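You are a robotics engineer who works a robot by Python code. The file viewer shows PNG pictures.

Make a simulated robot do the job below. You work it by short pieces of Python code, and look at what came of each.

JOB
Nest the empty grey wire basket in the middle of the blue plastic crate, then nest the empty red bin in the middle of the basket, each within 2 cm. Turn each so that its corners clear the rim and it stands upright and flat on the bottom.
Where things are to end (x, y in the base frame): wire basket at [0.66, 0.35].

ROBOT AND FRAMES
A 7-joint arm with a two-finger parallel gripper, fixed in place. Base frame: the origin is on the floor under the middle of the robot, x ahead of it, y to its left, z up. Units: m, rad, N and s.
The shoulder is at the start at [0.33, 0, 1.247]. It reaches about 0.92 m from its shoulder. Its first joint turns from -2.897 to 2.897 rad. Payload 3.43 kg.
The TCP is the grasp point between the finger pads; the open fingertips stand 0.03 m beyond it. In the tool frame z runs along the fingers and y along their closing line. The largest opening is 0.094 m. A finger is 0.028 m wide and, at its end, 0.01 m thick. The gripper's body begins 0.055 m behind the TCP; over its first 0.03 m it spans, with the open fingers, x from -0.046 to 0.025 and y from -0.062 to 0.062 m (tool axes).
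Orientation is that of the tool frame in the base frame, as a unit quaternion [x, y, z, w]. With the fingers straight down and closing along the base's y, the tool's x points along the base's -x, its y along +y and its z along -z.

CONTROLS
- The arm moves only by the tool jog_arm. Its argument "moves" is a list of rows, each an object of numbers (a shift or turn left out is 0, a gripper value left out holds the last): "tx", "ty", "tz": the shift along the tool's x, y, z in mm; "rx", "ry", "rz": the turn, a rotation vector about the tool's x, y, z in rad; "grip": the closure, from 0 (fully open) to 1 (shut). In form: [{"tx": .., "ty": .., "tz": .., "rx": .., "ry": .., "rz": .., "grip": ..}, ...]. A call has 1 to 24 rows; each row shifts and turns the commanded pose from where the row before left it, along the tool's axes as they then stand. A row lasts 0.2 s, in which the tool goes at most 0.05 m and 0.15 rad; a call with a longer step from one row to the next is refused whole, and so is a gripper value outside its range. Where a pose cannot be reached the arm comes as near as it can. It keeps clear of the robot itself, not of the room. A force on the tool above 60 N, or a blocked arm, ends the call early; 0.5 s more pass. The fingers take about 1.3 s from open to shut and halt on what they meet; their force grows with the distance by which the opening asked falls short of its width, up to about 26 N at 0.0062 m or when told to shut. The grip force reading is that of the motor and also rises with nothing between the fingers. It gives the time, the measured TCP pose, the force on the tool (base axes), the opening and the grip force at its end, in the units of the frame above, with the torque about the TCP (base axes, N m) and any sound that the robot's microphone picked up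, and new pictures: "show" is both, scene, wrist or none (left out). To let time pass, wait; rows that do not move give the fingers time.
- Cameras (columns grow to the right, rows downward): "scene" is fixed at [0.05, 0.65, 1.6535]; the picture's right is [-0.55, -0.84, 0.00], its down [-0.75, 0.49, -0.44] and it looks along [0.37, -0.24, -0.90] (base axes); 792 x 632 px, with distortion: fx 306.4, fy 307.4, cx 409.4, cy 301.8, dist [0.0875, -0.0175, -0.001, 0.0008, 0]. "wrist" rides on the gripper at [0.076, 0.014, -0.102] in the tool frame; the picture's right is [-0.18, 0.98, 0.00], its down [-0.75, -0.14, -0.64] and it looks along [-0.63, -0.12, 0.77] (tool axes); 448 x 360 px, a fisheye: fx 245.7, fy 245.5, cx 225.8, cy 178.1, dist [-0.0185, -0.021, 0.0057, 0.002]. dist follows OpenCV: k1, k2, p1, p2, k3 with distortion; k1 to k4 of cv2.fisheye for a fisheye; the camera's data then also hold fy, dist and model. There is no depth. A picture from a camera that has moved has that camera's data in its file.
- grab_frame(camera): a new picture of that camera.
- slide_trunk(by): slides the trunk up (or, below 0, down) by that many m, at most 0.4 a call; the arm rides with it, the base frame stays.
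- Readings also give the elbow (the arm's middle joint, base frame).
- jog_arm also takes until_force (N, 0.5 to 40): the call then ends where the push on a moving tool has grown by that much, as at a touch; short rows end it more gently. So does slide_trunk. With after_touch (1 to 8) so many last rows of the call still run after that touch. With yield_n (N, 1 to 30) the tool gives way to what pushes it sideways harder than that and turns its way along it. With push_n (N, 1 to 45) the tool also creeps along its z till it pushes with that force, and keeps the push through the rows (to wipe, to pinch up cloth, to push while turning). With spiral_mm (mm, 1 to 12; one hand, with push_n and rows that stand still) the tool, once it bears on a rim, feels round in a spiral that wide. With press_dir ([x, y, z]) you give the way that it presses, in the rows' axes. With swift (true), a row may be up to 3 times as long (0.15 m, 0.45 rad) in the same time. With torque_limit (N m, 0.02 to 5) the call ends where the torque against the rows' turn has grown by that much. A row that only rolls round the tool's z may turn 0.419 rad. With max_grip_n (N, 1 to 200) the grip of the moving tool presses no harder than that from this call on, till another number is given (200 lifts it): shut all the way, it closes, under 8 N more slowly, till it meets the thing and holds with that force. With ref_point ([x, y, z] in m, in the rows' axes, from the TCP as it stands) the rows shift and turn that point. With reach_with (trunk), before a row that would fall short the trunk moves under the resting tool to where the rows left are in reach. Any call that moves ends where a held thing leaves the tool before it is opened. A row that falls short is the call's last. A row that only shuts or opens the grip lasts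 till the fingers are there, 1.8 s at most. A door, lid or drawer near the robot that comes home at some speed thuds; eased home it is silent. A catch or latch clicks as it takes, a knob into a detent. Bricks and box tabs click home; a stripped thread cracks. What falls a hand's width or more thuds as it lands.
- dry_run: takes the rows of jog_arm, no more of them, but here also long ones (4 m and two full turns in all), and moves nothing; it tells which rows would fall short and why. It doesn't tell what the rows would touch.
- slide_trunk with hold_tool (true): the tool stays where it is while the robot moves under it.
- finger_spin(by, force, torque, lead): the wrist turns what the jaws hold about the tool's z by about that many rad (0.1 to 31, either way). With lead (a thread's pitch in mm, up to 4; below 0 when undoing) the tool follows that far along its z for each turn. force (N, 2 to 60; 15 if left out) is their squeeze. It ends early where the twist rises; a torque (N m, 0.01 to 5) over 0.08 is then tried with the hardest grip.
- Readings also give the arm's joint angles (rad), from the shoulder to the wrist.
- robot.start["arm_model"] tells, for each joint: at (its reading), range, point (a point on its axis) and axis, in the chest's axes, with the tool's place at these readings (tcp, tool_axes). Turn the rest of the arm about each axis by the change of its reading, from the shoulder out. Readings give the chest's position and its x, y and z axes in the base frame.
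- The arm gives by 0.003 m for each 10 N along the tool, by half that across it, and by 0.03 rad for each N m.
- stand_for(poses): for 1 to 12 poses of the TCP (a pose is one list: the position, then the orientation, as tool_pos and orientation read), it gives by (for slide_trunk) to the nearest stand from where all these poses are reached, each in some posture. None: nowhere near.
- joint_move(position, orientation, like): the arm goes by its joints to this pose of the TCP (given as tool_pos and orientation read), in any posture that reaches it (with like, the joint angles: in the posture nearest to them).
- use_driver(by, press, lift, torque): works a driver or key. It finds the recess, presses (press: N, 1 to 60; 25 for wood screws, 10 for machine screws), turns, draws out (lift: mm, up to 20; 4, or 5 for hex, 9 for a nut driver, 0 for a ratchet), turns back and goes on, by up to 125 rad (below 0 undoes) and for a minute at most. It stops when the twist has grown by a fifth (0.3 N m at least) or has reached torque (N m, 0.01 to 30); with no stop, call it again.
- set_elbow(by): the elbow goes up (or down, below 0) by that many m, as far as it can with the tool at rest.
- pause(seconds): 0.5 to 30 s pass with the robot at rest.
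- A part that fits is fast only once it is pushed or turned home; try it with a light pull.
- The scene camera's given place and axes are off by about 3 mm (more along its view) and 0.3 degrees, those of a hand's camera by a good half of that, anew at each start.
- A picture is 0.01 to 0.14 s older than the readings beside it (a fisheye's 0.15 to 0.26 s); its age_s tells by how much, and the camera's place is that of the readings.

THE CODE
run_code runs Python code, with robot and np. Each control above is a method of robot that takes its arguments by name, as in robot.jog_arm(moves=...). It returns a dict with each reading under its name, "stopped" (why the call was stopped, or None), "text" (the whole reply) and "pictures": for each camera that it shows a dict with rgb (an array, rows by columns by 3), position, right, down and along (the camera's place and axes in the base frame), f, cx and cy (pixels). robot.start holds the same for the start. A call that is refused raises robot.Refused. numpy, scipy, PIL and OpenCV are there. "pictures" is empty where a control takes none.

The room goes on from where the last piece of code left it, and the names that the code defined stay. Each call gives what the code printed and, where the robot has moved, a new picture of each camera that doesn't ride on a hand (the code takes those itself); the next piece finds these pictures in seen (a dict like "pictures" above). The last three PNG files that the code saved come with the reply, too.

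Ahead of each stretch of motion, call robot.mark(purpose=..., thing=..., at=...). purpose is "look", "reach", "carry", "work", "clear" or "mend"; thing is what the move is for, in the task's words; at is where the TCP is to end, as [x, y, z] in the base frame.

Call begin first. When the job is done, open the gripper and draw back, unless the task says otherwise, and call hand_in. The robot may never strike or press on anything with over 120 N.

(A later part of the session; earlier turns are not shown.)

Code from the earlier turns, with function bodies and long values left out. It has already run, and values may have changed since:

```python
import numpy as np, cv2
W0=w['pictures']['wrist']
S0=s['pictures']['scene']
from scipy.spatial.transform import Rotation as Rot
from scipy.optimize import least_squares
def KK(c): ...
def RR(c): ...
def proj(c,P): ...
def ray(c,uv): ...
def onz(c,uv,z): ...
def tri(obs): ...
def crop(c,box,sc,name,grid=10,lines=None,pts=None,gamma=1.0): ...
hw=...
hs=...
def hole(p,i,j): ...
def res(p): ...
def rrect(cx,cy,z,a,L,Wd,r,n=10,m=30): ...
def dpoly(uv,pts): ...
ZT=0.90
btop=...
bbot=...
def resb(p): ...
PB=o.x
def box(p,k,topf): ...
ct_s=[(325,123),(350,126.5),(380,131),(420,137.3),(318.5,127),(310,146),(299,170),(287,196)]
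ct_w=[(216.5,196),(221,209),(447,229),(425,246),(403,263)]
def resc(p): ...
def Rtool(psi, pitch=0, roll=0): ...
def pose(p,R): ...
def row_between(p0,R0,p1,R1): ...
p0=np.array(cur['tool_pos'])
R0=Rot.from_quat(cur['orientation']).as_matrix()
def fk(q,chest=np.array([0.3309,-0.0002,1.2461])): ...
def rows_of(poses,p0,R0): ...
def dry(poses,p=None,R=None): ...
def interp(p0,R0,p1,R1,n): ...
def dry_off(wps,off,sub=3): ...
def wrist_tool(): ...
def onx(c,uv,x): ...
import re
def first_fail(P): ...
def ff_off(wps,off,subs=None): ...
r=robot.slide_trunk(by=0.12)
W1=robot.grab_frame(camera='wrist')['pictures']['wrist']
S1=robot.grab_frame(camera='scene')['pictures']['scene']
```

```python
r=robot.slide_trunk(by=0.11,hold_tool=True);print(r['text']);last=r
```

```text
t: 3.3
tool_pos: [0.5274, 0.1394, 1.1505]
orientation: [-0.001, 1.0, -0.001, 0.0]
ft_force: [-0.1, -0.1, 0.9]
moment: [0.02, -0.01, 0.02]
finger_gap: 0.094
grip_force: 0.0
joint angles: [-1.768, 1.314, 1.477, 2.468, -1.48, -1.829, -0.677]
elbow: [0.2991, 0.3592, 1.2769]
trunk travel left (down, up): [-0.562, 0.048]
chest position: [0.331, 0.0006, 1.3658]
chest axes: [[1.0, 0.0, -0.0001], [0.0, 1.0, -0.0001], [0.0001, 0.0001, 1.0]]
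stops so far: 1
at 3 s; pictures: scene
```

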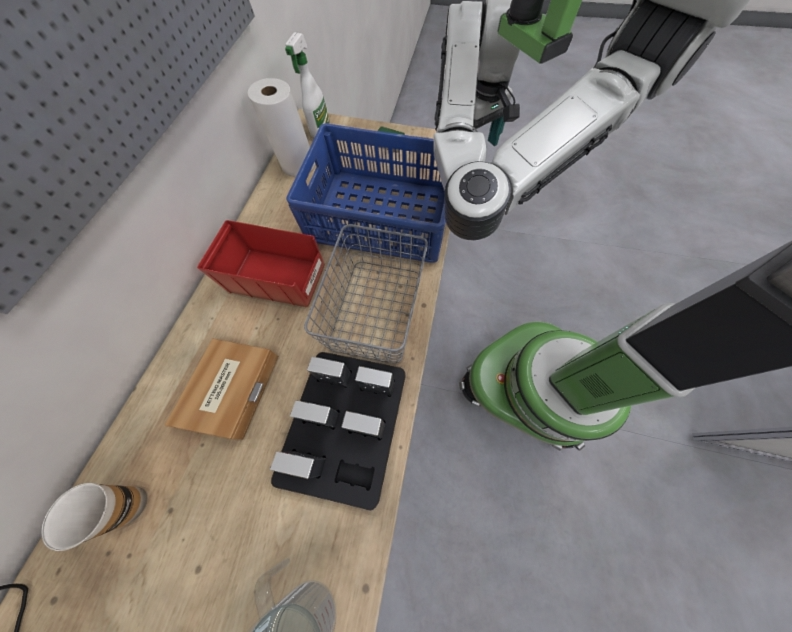

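```python
from scipy.interpolate import CubicSpline,PchipInterpolator
Sx=dict(S0);Sx['position']=S0['position']-np.array([0,0,0.12])
print('bracket corner (trunk 0)',tri([(S0,(515,138)),(Sx,(541,63))]))
def cur_pose(r): return np.array(r['tool_pos']),Rot.from_quat(r['orientation']).as_matrix()
def path(keys,vmax=0.04,wmax=0.13,ease=(True,True),nmin=2):
    """keys: rows of x,y,z,psi,pitch,roll ; returns smooth list of states"""
    K=np.array(keys,float)
    def cost(D): return np.maximum(np.linalg.norm(D[:,:3],axis=1)/vmax,np.radians(np.linalg.norm(D[:,3:6],axis=1))/wmax)
    s=np.r_[0,np.cumsum(cost(np.diff(K,axis=0)))]
    f=PchipInterpolator(s,K,axis=0);u=np.linspace(0,s[-1],600);X=f(u)
    c=np.r_[0,np.cumsum(cost(np.diff(X,axis=0)))]
    head=[.45,.8] if ease[0] else [];tail=[.75,.4] if ease[1] else []
    n=max(int(np.ceil(c[-1]-sum(head)-sum(tail))),0)
    w=np.array(head+[1]*n+tail);t=np.cumsum(w)/w.sum()*c[-1]
    return f(np.interp(t,c,u))
def to_poses(X,grips=None):
    return [(x[:3],Rtool(*x[3:6]),None if grips is None else grips[i]) for i,x in enumerate(X)]
def snap():
    return robot.grab_frame(camera='wrist')['pictures']['wrist'],robot.grab_frame(camera='scene')['pictures']['scene']
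e1=np.array([np.cos(np.pi/4),np.sin(np.pi/4),0]);e2=np.array([-e1[1],e1[0],0])
print(np.round(Rtool(135,0,4),3))
pc,Rc=cur_pose(last)
X=path([[*pc,0,0,0],[0.515,0.30,1.155,55,0,0],[0.41,0.42,1.14,105,0,2],[0.315,0.454,1.105,135,0,4]])
print(len(X));print(np.round(X,3))
print(dry(to_poses(X),pc,Rc))
```

```text
bracket corner (trunk 0) (array([0.39518351, 0.18271347, 1.25117033]), [array([0., 0.]), array([-0., -0.])])
[[ 0.707 -0.705  0.049]
 [-0.707 -0.705  0.049]
 [ 0.    -0.07  -0.998]]
20
[[5.27000e-01 1.50000e-01 1.15100e+00 3.30400e+00 0.00000e+00 0.00000e+00]
 [5.27000e-01 1.68000e-01 1.15200e+00 9.17900e+00 0.00000e+00 0.00000e+00]
 [5.26000e-01 1.91000e-01 1.15300e+00 1.65220e+01 0.00000e+00 0.00000e+00]
 [5.25000e-01 2.13000e-01 1.15400e+00 2.38650e+01 0.00000e+00 0.00000e+00]
 [5.23000e-01 2.34000e-01 1.15500e+00 3.12080e+01 0.00000e+00 0.00000e+00]
 [5.21000e-01 2.55000e-01 1.15500e+00 3.85520e+01 0.00000e+00 0.00000e+00]
 [5.19000e-01 2.76000e-01 1.15500e+00 4.58950e+01 0.00000e+00 0.00000e+00]
 [5.16000e-01 2.95000e-01 1.15500e+00 5.32380e+01 0.00000e+00 0.00000e+00]
 [5.11000e-01 3.15000e-01 1.15500e+00 6.05810e+01 0.00000e+00 4.10000e-02]
 [5.01000e-01 3.35000e-01 1.15400e+00 6.79220e+01 0.00000e+00 2.05000e-01]
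 [4.87000e-01 3.55000e-01 1.15200e+00 7.52600e+01 0.00000e+00 4.70000e-01]
 [4.70000e-01 3.74000e-01 1.15000e+00 8.25960e+01 0.00000e+00 8.07000e-01]
 [4.50000e-01 3.91000e-01 1.14700e+00 8.99290e+01 0.00000e+00 1.18900e+00]
 [4.31000e-01 4.07000e-01 1.14400e+00 9.72610e+01 0.00000e+00 1.58900e+00]
 [4.11000e-01 4.19000e-01 1.14000e+00 1.04594e+02 0.00000e+00 1.97900e+00]
 [3.91000e-01 4.30000e-01 1.13500e+00 1.11926e+02 0.00000e+00 2.38500e+00]
 [3.69000e-01 4.39000e-01 1.12700e+00 1.19254e+02 0.00000e+00 2.85300e+00]
 [3.44000e-01 4.47000e-01 1.11700e+00 1.26579e+02 0.00000e+00 3.36800e+00]
 [3.25000e-01 4.52000e-01 1.10900e+00 1.32071e+02 0.00000e+00 3.77700e+00]
 [3.15000e-01 4.54000e-01 1.10500e+00 1.35000e+02 0.00000e+00 4.00000e+00]]
every row is in reach
at 3 s; pictures: scene
```

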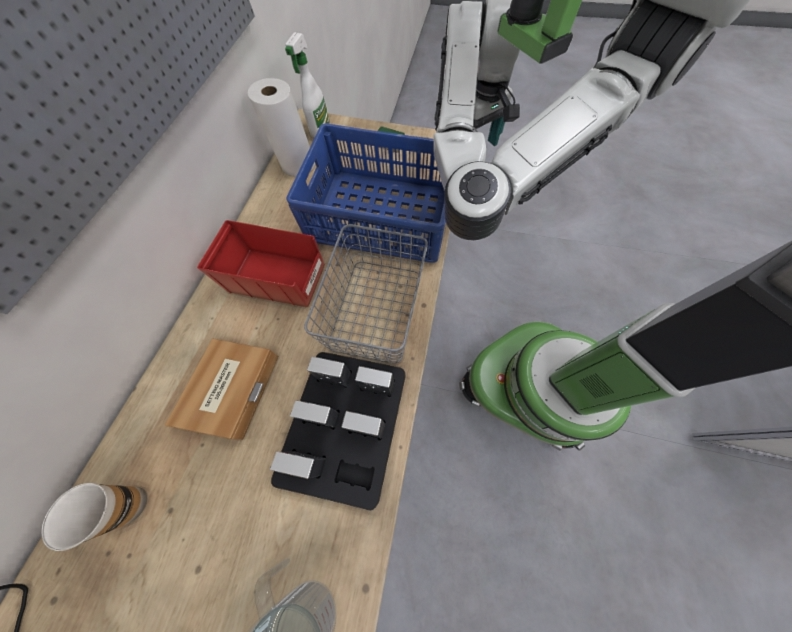

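```python
np.set_printoptions(suppress=True,precision=4,linewidth=150)
CMD=[pc.copy(),Rc.copy()]
def go(X,grips=None,check=True,**kw):
    global last
    P=to_poses(X,grips);rows=rows_of(P,CMD[0],CMD[1])
    if check:
        t=robot.dry_run(moves=rows)['text']
        if 'every row' not in t: print('DRY:',t);return None
    r=robot.jog_arm(moves=rows,**kw);last=r
    if r['stopped']: CMD[0],CMD[1]=cur_pose(r)
    else: CMD[0],CMD[1]=np.array(P[-1][0]),P[-1][1]
    print(r['text']);return r
robot.mark(purpose='reach',thing='wire basket',at=[0.318,0.457,1.027])
r=go(X[:9])
W2,S2=snap()
if r and not r['stopped']:
    r=go(X[9:],grips=np.linspace(0.04,0.4,11))
    W3,S3=snap()
    cx,cy,a,L,Wd,rr,H,t=PB
    lb=[(rrect(cx,cy,ZT+H,a,L,Wd,rr),'lime'),(rrect(cx,cy,ZT,a,L-2*t,Wd-2*t,rr),'cyan')]
    crop(W2,(0,0,448,360),3,'a.png',grid=20);crop(W3,(0,0,448,360),3,'b.png',grid=20,lines=lb);crop(S3,(280,110,480,370),5,'c.png')
```

```text
t: 5.6
tool_pos: [0.5105, 0.3153, 1.1558]
orientation: [-0.506, 0.863, -0.001, 0.001]
ft_force: [-0.4, -0.6, -0.1]
moment: [0.01, 0.03, 0.0]
finger_gap: 0.094
grip_force: 0.1
joint angles: [-2.079, 1.454, 1.487, 2.08, -1.51, -1.696, -1.052]
elbow: [0.1844, 0.3392, 1.3205]
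joints allow a turn about the tool's z of: [4.014, -1.92]
trunk travel left (down, up): [-0.562, 0.048]
chest position: [0.3293, 0.0006, 1.3615]
chest axes: [[1.0, 0.0, -0.0001], [0.0, 1.0, -0.0001], [0.0001, 0.0001, 1.0]]
stops so far: 1
t: 8.3
tool_pos: [0.3168, 0.4548, 1.1056]
orientation: [0.924, -0.381, 0.013, -0.034]
ft_force: [1.0, -0.2, -0.9]
moment: [-0.01, 0.0, 0.02]
finger_gap: 0.056
grip_force: 0.0
joint angles: [-2.543, 1.339, 1.497, 1.791, -1.356, -1.62, -1.585]
elbow: [0.0518, 0.2367, 1.2784]
joints allow a turn about the tool's z of: [4.538, -1.571]
trunk travel left (down, up): [-0.557, 0.053]
chest position: [0.3307, 0.0, 1.3621]
chest axes: [[1.0, 0.0, 0.0], [0.0, 1.0, -0.0001], [0.0, 0.0001, 1.0]]
stops so far: 1
at 8 s; pictures: scene, a.png, b.png, c.png
```

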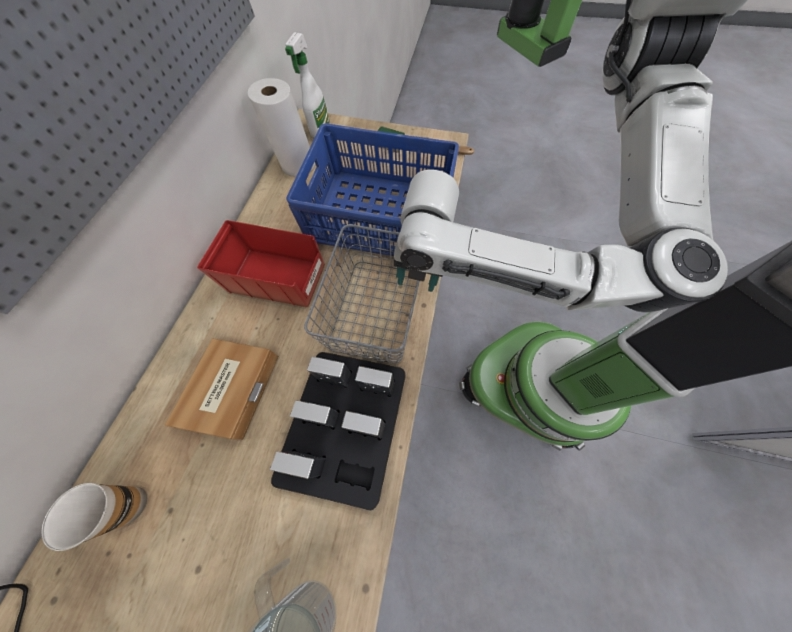

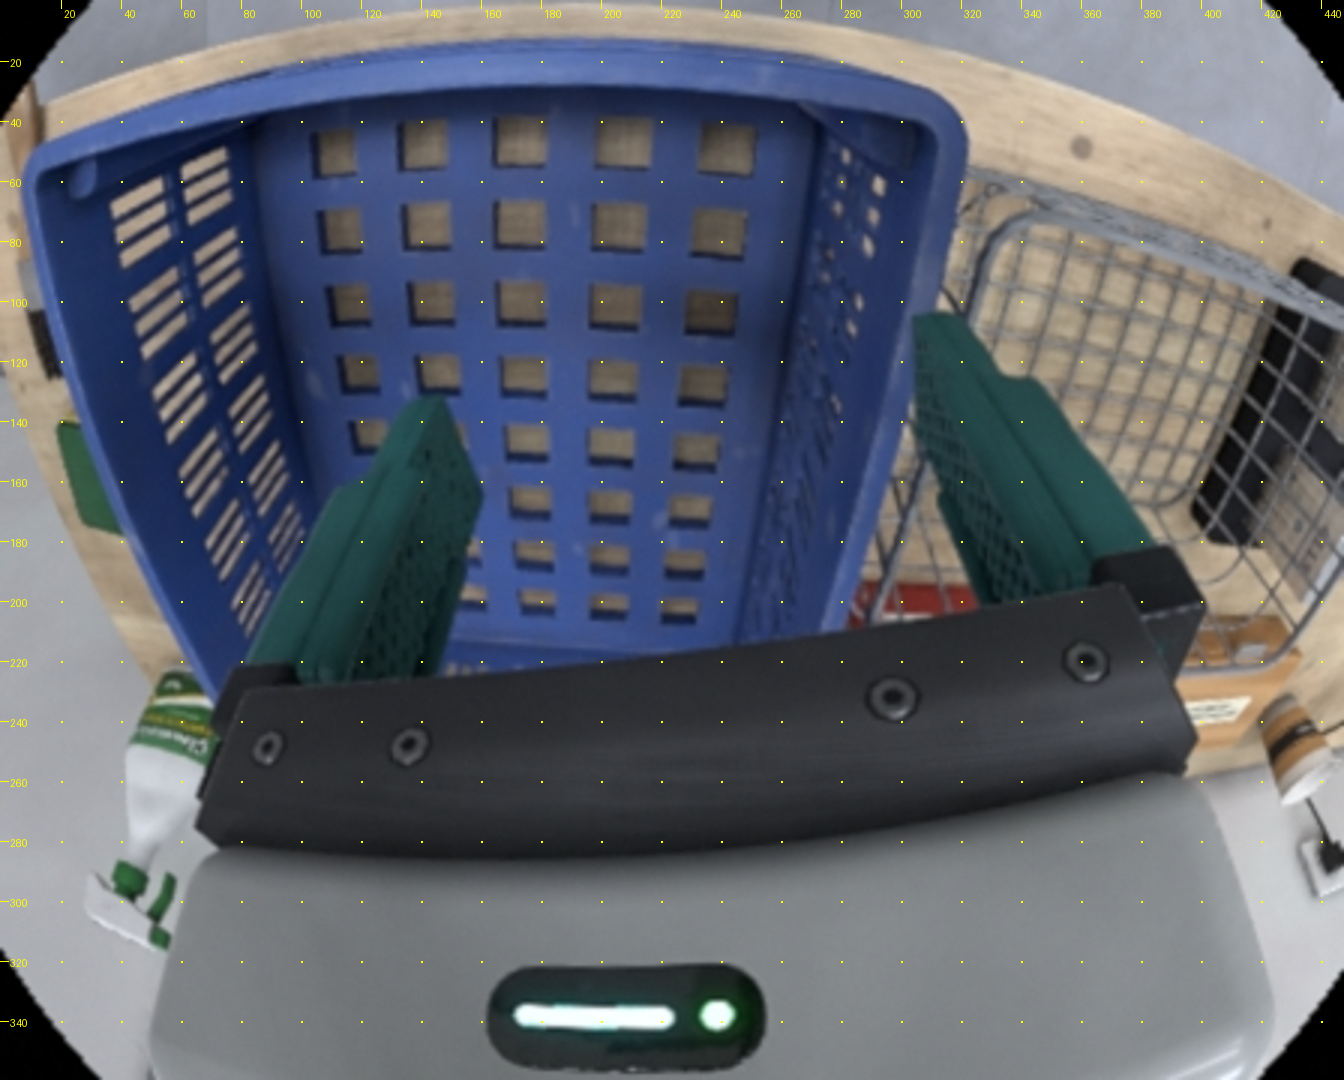

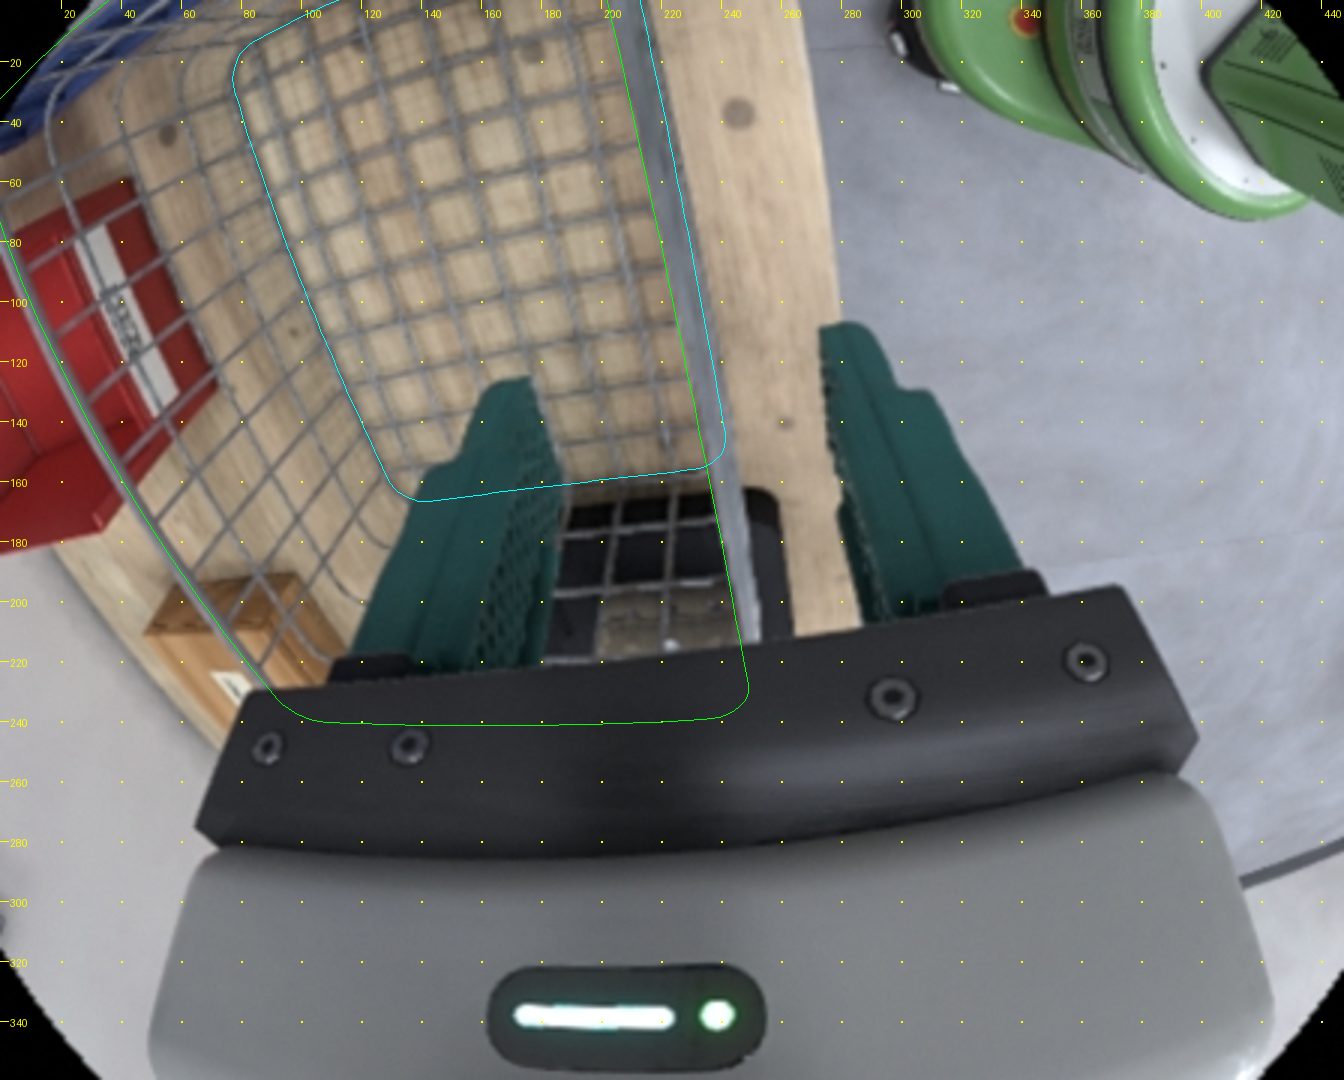

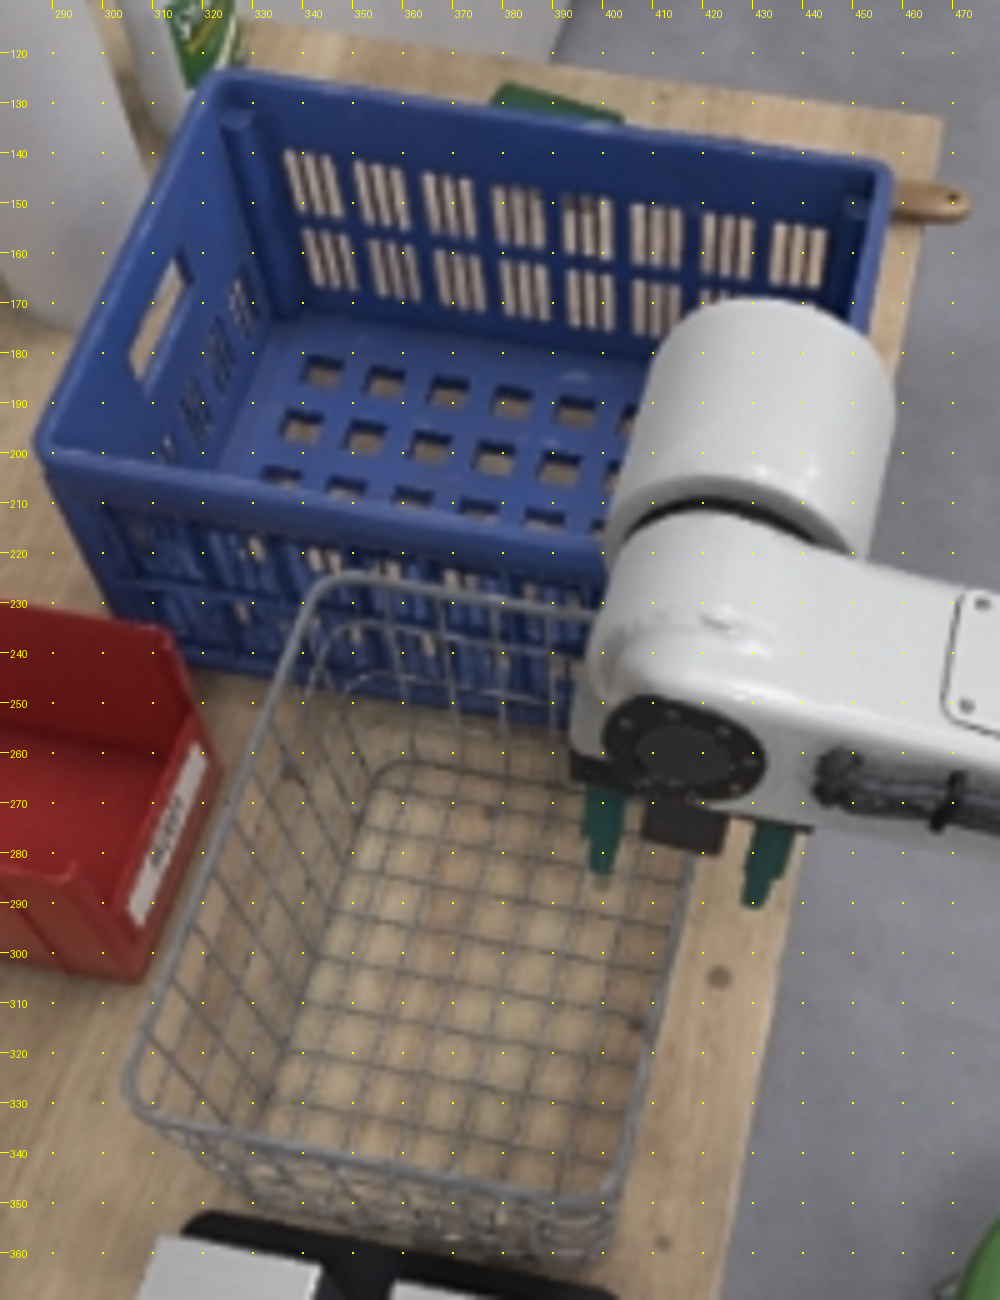

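```python
print(tri([(S0,(423.3,305)),(W2,(360,48.5)),(W3,(245.5,37.5))]))
print(tri([(S0,(412,358)),(W2,(421.5,74)),(W3,(261.5,140.5))]))
print(tri([(S0,(337.5,264)),(W3,(55.5,44.5))]))
print(tri([(S0,(341,286)),(W3,(97.5,110))]))
crop(W2,(0,0,170,240),6,'a.png',grid=10,gamma=0.8);crop(W2,(160,0,340,230),6,'b.png',grid=10,gamma=0.8);crop(W2,(290,30,448,240),6,'c.png',grid=10,lines=lb)
```

```text
(array([0.3297, 0.4174, 0.902 ]), [array([ 1.1, -0. ]), array([-1. ,  1.8]), array([0.7, 1.1])])
(array([0.2233, 0.5236, 0.9017]), [array([1.6, 0.2]), array([-1. ,  1.6]), array([0.1, 0.9])])
(array([0.5763, 0.5534, 0.9013]), [array([0. , 0.1]), array([-0.1,  0. ])])
(array([0.4534, 0.5821, 0.9635]), [array([3.8, 3.9]), array([-10. ,   0.5])])
at 8 s; pictures: a.png, b.png, c.png
```

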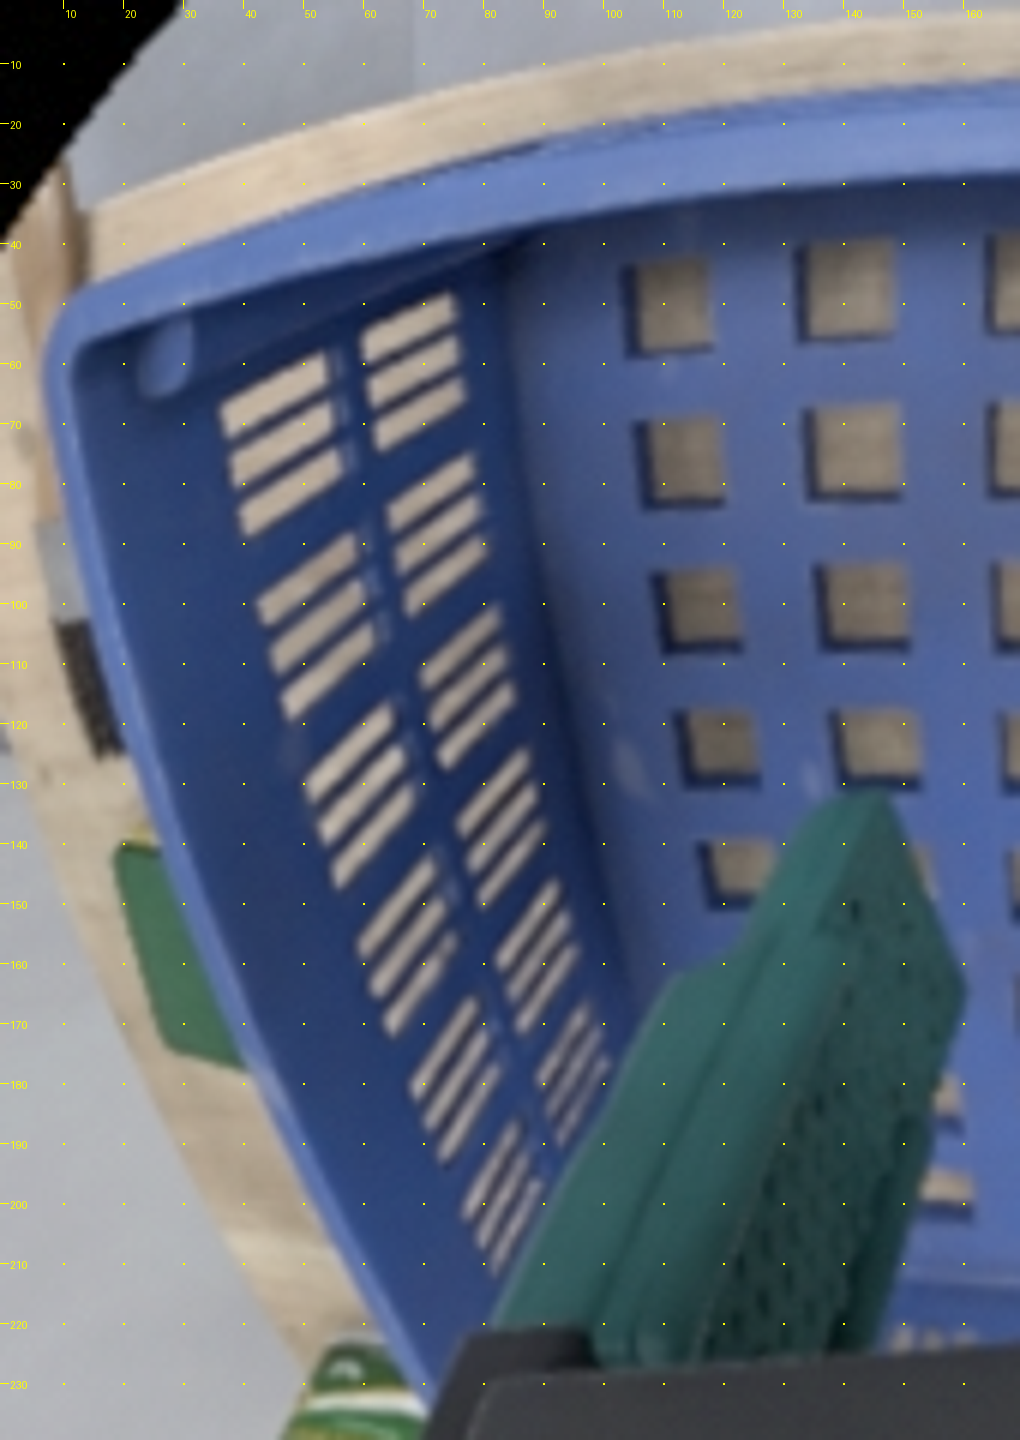

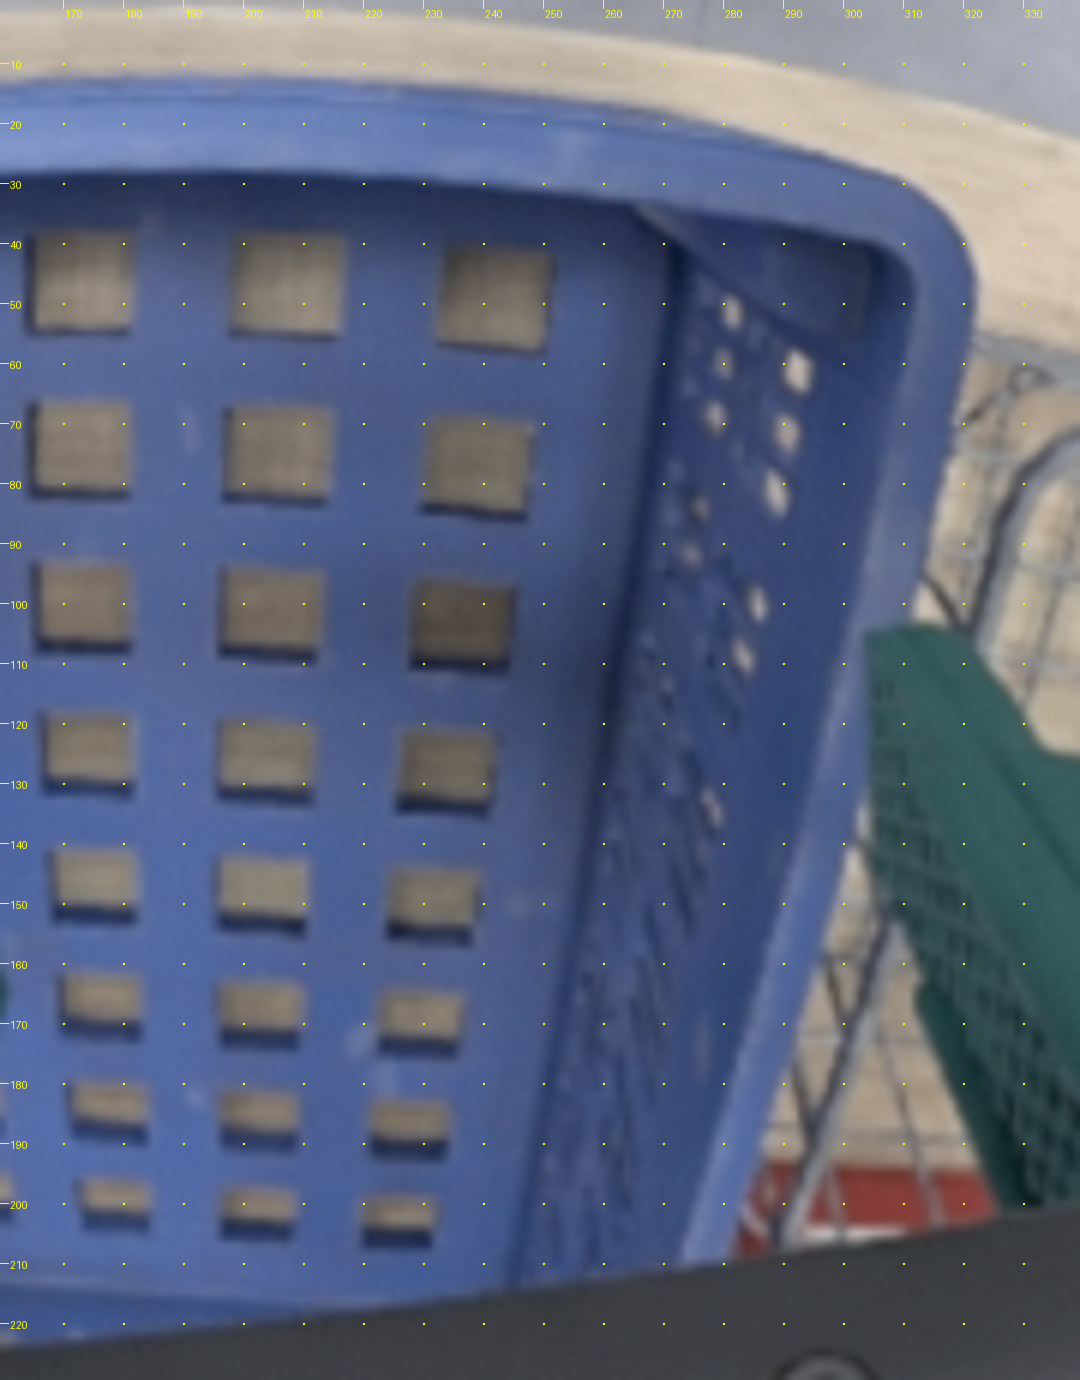

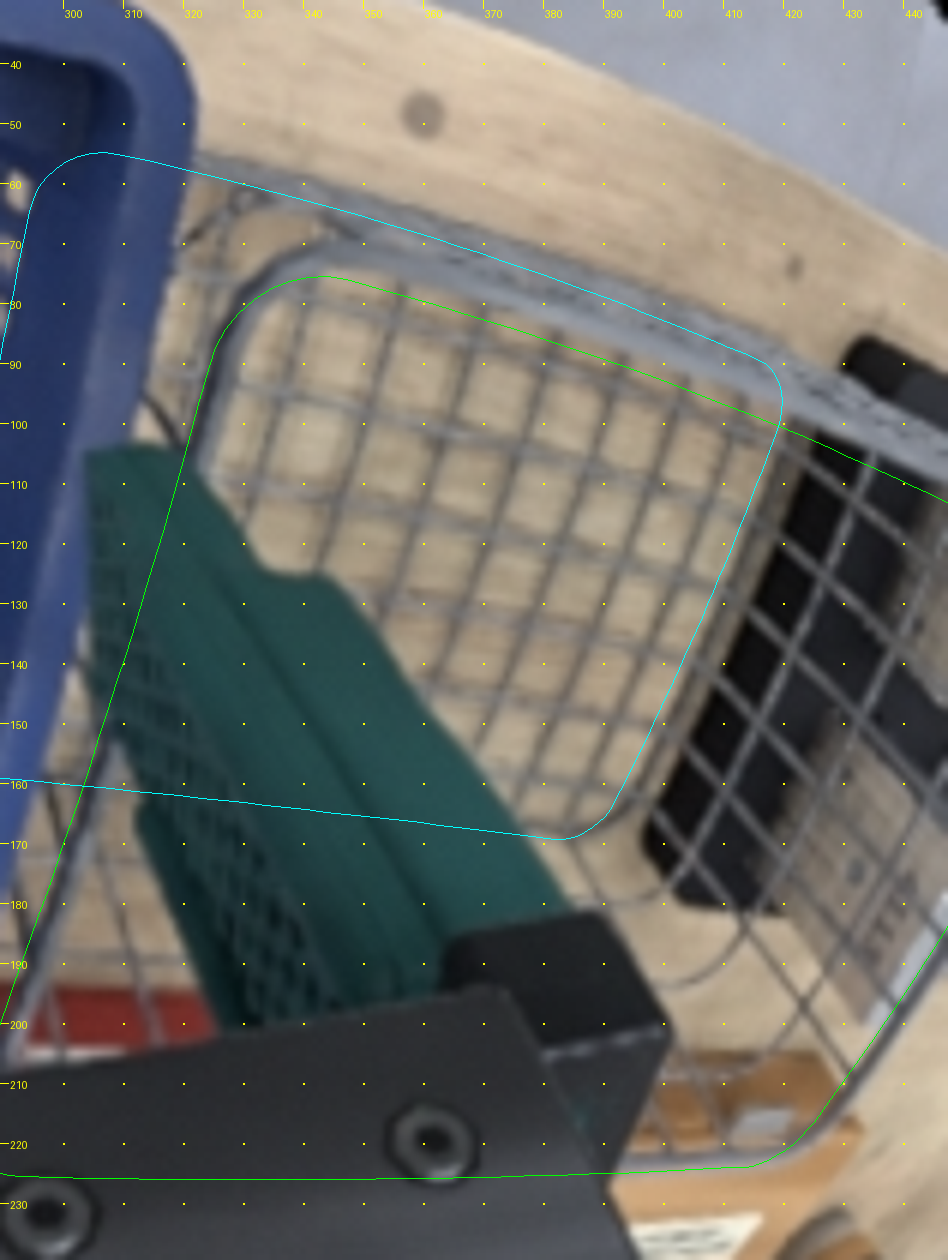

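```python
h2={(7,0):(110.5,50.5),(7,1):(140.3,47.7),(7,2):(172.7,46.5),(7,3):(207.3,47),(7,4):(242,49),
(6,0):(112.7,76.5),(6,1):(141.7,74.7),(6,2):(172.7,74.3),(6,3):(205.6,75),(6,4):(238.8,77.3),
(5,0):(115.7,101.3),(5,1):(143,100.8),(5,2):(173,100.8),(5,3):(204.5,102),(5,4):(236.3,103.7),
(4,0):(119,124.3),(4,1):(145.5,124.5),(4,2):(174,125.3),(4,3):(203.7,126.3),(4,4):(233.6,128.3),
(3,2):(175,147.2),(3,3):(203.3,148.7),(3,4):(231.3,150.3),(2,2):(176.2,167),(2,3):(202.7,168.5),(2,4):(229.3,169.8),
(1,2):(177.5,184.7),(1,3):(202.5,186.2),(1,4):(227.5,187.7),(0,2):(178.5,200.2),(0,3):(202.3,201.6),(0,4):(225.6,203)}
ci2=[(20,54),(50,45.3),(90,37.3),(130,31.3),(170,28.3),(200,28),(240,30.5),(280,35.5),(303,39.5),(311.5,50),(308,75),(303,100),(296,130),(286,165),(274,205),(11.5,63),(15,90),(23,120),(34,150),(50,187),(68,225)]
co2=[(7,62),(12,100),(20,125),(40,178),(57,212),(12,48.5),(40,37.5),(290,23.5),(310,29),(322,47),(318,72),(312,98),(300,142),(286,192)]
cos_=ct_s+[(456.5,142.5),(458,146),(440,140)]
cis=[(292,198),(320,203.3),(360,209.6),(400,216),(420,219)]
b2=[(327,82),(335,75.5),(346,73),(360,76.5),(380,83),(400,89.7),(420,97.5),(440,106),(322.5,105),(305,158),(292,200),(400,224.5),(418,222.5),(432,210),(445,189)]
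b3=[(207,2),(221.5,70),(235,135),(249,205),(3,85),(20,127),(40,162),(60,193),(82,222)]
bb3=[(80,19),(78,30),(90,75),(108,122),(195,160),(220,157)]
knots=[[('s',S0,(423.3,305)),('w',W2,(360,48.5)),('w',W3,(245.5,37.5))],[('s',S0,(412,358)),('w',W2,(421.5,74)),('w',W3,(261.5,140.5))],[('s',S0,(337.5,264)),('w',W3,(55.5,44.5))]]
def adj(c,d):
    c=dict(c);M=RR(c);c['position']=c['position']+M.T@d[:3];M2=Rot.from_rotvec(d[3:]).as_matrix()@M
    c['right'],c['down'],c['along']=M2;return c
def hole2(cx,cy,z,a,pi_,pj,i,j):
    u=np.array([np.cos(a),np.sin(a),0]);v=np.array([-np.sin(a),np.cos(a),0]);return np.array([cx,cy,z])+u*(3.5-i)*pi_+v*(j-2)*pj
def resall(p):
    ds,dw=p[:6],p[6:12];zt=p[12];cx,cy,a,zf,pi_,pj,Li,Wi,Lo,Wo,zr=p[13:24];bx,by,ba,L,Wd,rr,H,t=p[24:32];kn=p[32:38].reshape(3,2)
    s=adj(S0,ds);w0=adj(W0,dw);w2=adj(W2,dw);w3=adj(W3,dw);R=[]
    R+=[ds/np.r_[.003,.003,.005,[.005]*3]*.5,dw/np.r_[.002,.002,.003,[.003]*3]*.5]
    for c,hh in((s,hs),(w0,hw),(w2,h2)):
        R.append((proj(c,[hole2(cx,cy,zf,a,pi_,pj,*k) for k in hh])-np.array(list(hh.values()))).ravel())
    I=rrect(cx,cy,zr,a,Li,Wi,.006,5,12);O=rrect(cx,cy,zr-.002,a,Lo,Wo,.016,5,12)
    R+=[dpoly(proj(w2,I),ci2)*.6,dpoly(proj(s,I),cis),dpoly(proj(w2,O),co2)*.6,dpoly(proj(s,O),cos_),dpoly(proj(w0,O),ct_w)*.5]
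    T=rrect(bx,by,zt+H,ba,L,Wd,rr,5,12);B=rrect(bx,by,zt+.002,ba,L-2*t,Wd-2*t,rr,5,12)
    R+=[dpoly(proj(s,T),btop),dpoly(proj(s,B),bbot),dpoly(proj(w2,T),b2)*.7,dpoly(proj(w3,T),b3)*.7,dpoly(proj(w3,B),bb3)*.5]
    for k,obs in zip(kn,knots):
        for ty,c,uv in obs:R.append(proj(adj(c,ds if ty=='s' else dw),[*k,zt])[0]-uv)
    return np.concatenate(R)
x0=np.r_[np.zeros(12),.902,.656,.355,.8,.912,.0423,.0485,.38,.28,.4,.3,1.07,PB,.33,.417,.223,.524,.576,.553]
o=least_squares(resall,x0,x_scale=0.01,loss='soft_l1');p=o.x
print('rms',np.sqrt(np.mean(o.fun**2)),np.abs(o.fun).max());DS,DW=p[:6],p[6:12];print(DS,DW);print('zt',p[12]);print('crate',p[13:24],np.degrees(p[15]));print('basket',p[24:32],np.degrees(p[26]))
ZT=p[12];PCR=p[13:24].copy();PB=p[24:32].copy()
cx,cy,a,zf,pi_,pj,Li,Wi,Lo,Wo,zr=PCR
lc=[(rrect(cx,cy,zr,a,Li,Wi,.006),'red'),(rrect(cx,cy,zr-.002,a,Lo,Wo,.016),'yellow')]
bx,by,ba,L,Wd,rr,H,t=PB
lb=[(rrect(bx,by,ZT+H,ba,L,Wd,rr),'lime'),(rrect(bx,by,ZT,ba,L-2*t,Wd-2*t,rr),'cyan')]
crop(adj(W2,DW),(0,0,448,260),3,'a.png',grid=0,lines=lb+lc);crop(adj(W3,DW),(0,0,448,260),3,'b.png',grid=0,lines=lb+lc);crop(adj(S3,DS),(280,110,480,370),5,'c.png',grid=0,lines=lb+lc)
```

```text
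rms 0.4540731925096811 2.5987123558790137
[ 0.0003 -0.0046 -0.0127  0.009  -0.0013  0.0001] [-0.0005  0.0001  0.0006  0.0011  0.0038 -0.0033]
zt 0.8964349402109164
crate [0.6573 0.3536 0.7967 0.9114 0.0426 0.048  0.382  0.2755 0.4017 0.2939 1.0752] 45.648803553847955
basket [0.3921 0.5329 2.3539 0.2955 0.2162 0.0193 0.1514 0.0102] 134.86969415760709
at 8 s; pictures: a.png, b.png, c.png
```

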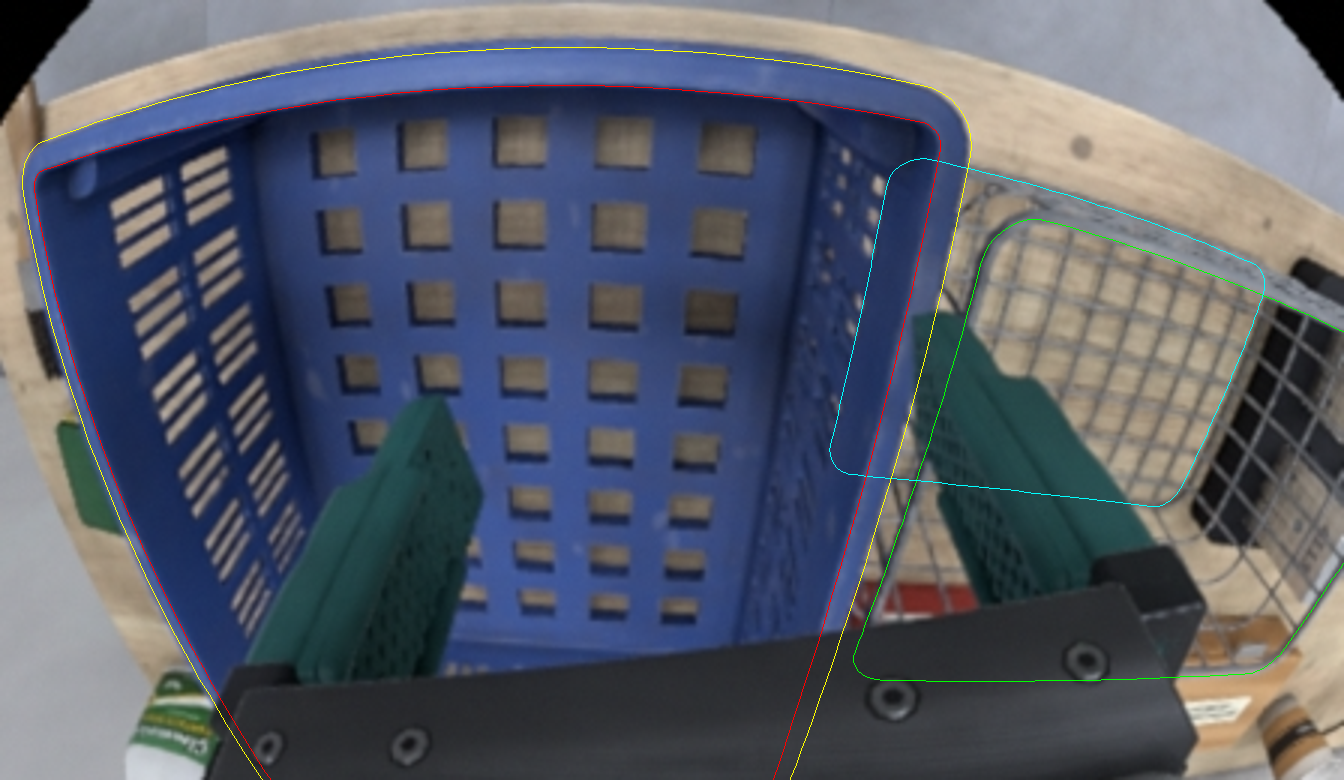

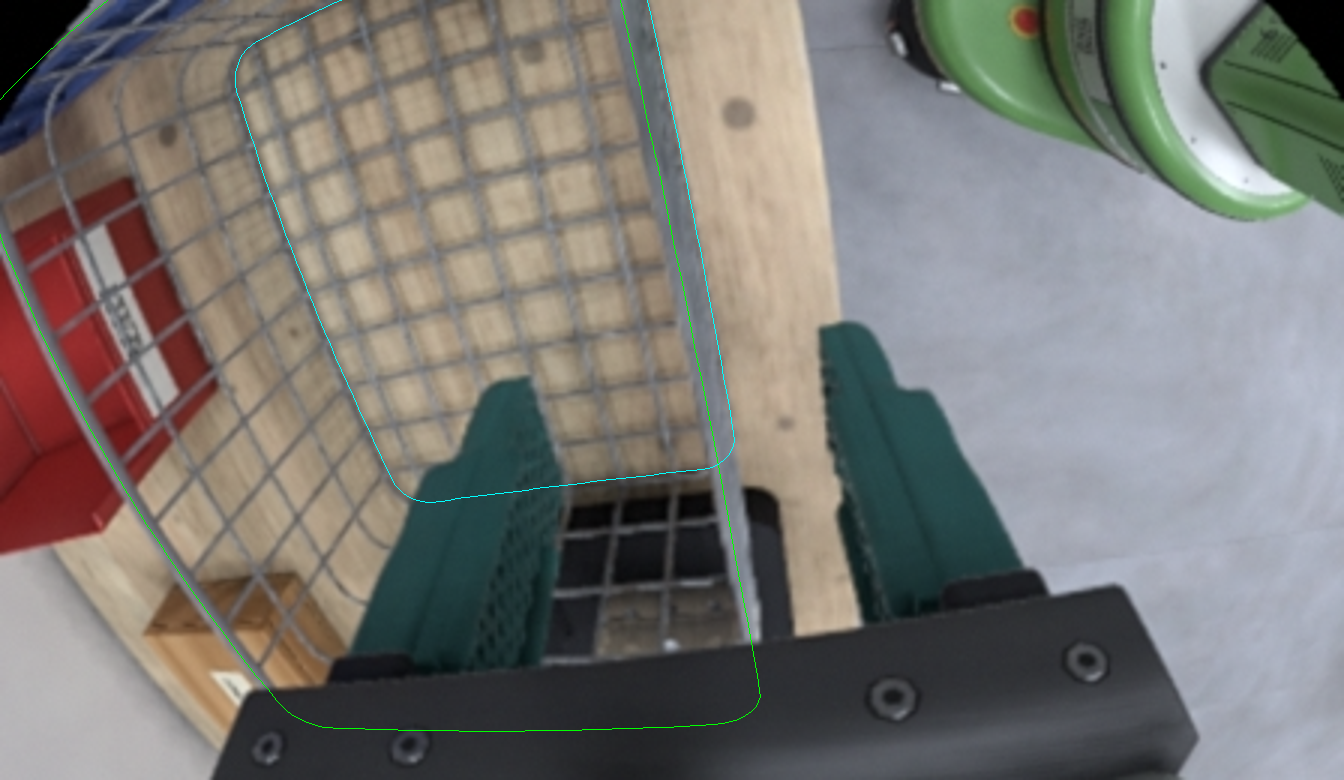

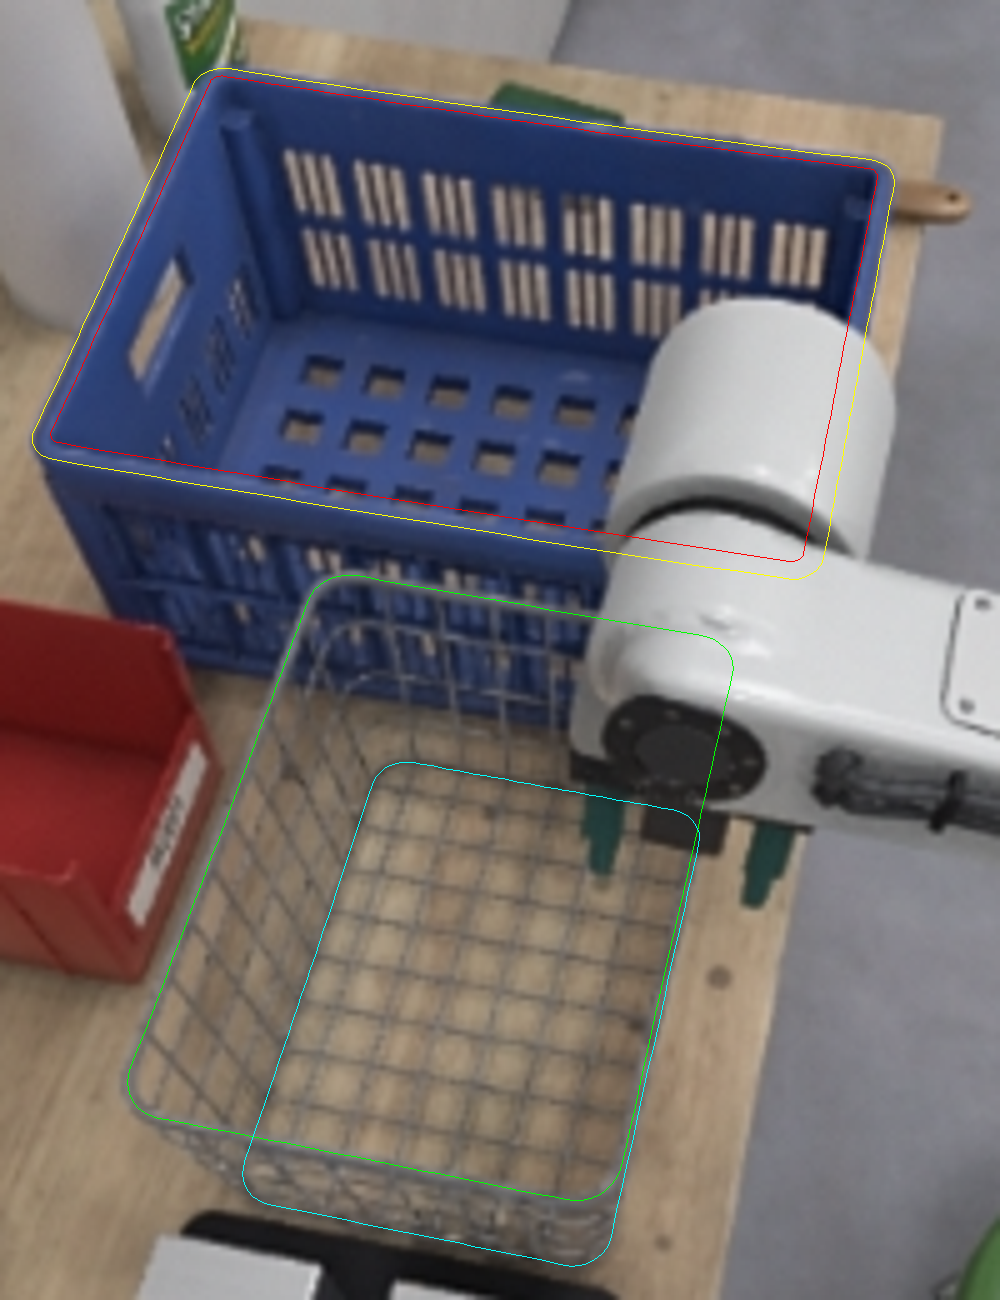

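```python
bx,by,ba,L,Wd,rr,H,t=PB
G=np.array([bx,by,ZT+H-0.021])-e1*(Wd/2-0.0014);print(G)
robot.mark(purpose='reach',thing='wire basket',at=[float(v) for v in G])
X=path([[*CMD[0],135,0,4],[*G,135,0,4]],vmax=0.025)
n=len(X);X=np.vstack([X,X[-1:]])
r=go(X,grips=list(np.linspace(0.45,0.68,n))+[1.0])
W4,S4=snap()
crop(adj(W4,DW),(0,0,448,260),3,'b.png',grid=0,lines=lb);crop(adj(S4,DS),(280,190,480,380),5,'c.png',grid=0,lines=lb)
```

```text
[0.3167 0.4575 1.0268]
t: 10.6
tool_pos: [0.3175, 0.4582, 1.0288]
orientation: [0.923, -0.382, 0.015, -0.035]
ft_force: [0.0, -0.5, 0.5]
moment: [0.2, -0.24, -0.02]
finger_gap: 0.0085
grip_force: 26.0
joint angles: [-2.55, 1.236, 1.6, 1.728, -1.237, -1.518, -1.536]
elbow: [0.0635, 0.2267, 1.2406]
joints allow a turn about the tool's z of: [4.538, -1.745]
trunk travel left (down, up): [-0.557, 0.053]
chest position: [0.3288, -0.001, 1.3604]
chest axes: [[1.0, 0.0, 0.0], [0.0, 1.0, -0.0001], [0.0, 0.0001, 1.0]]
stops so far: 1
at 11 s; pictures: scene, b.png, c.png
```

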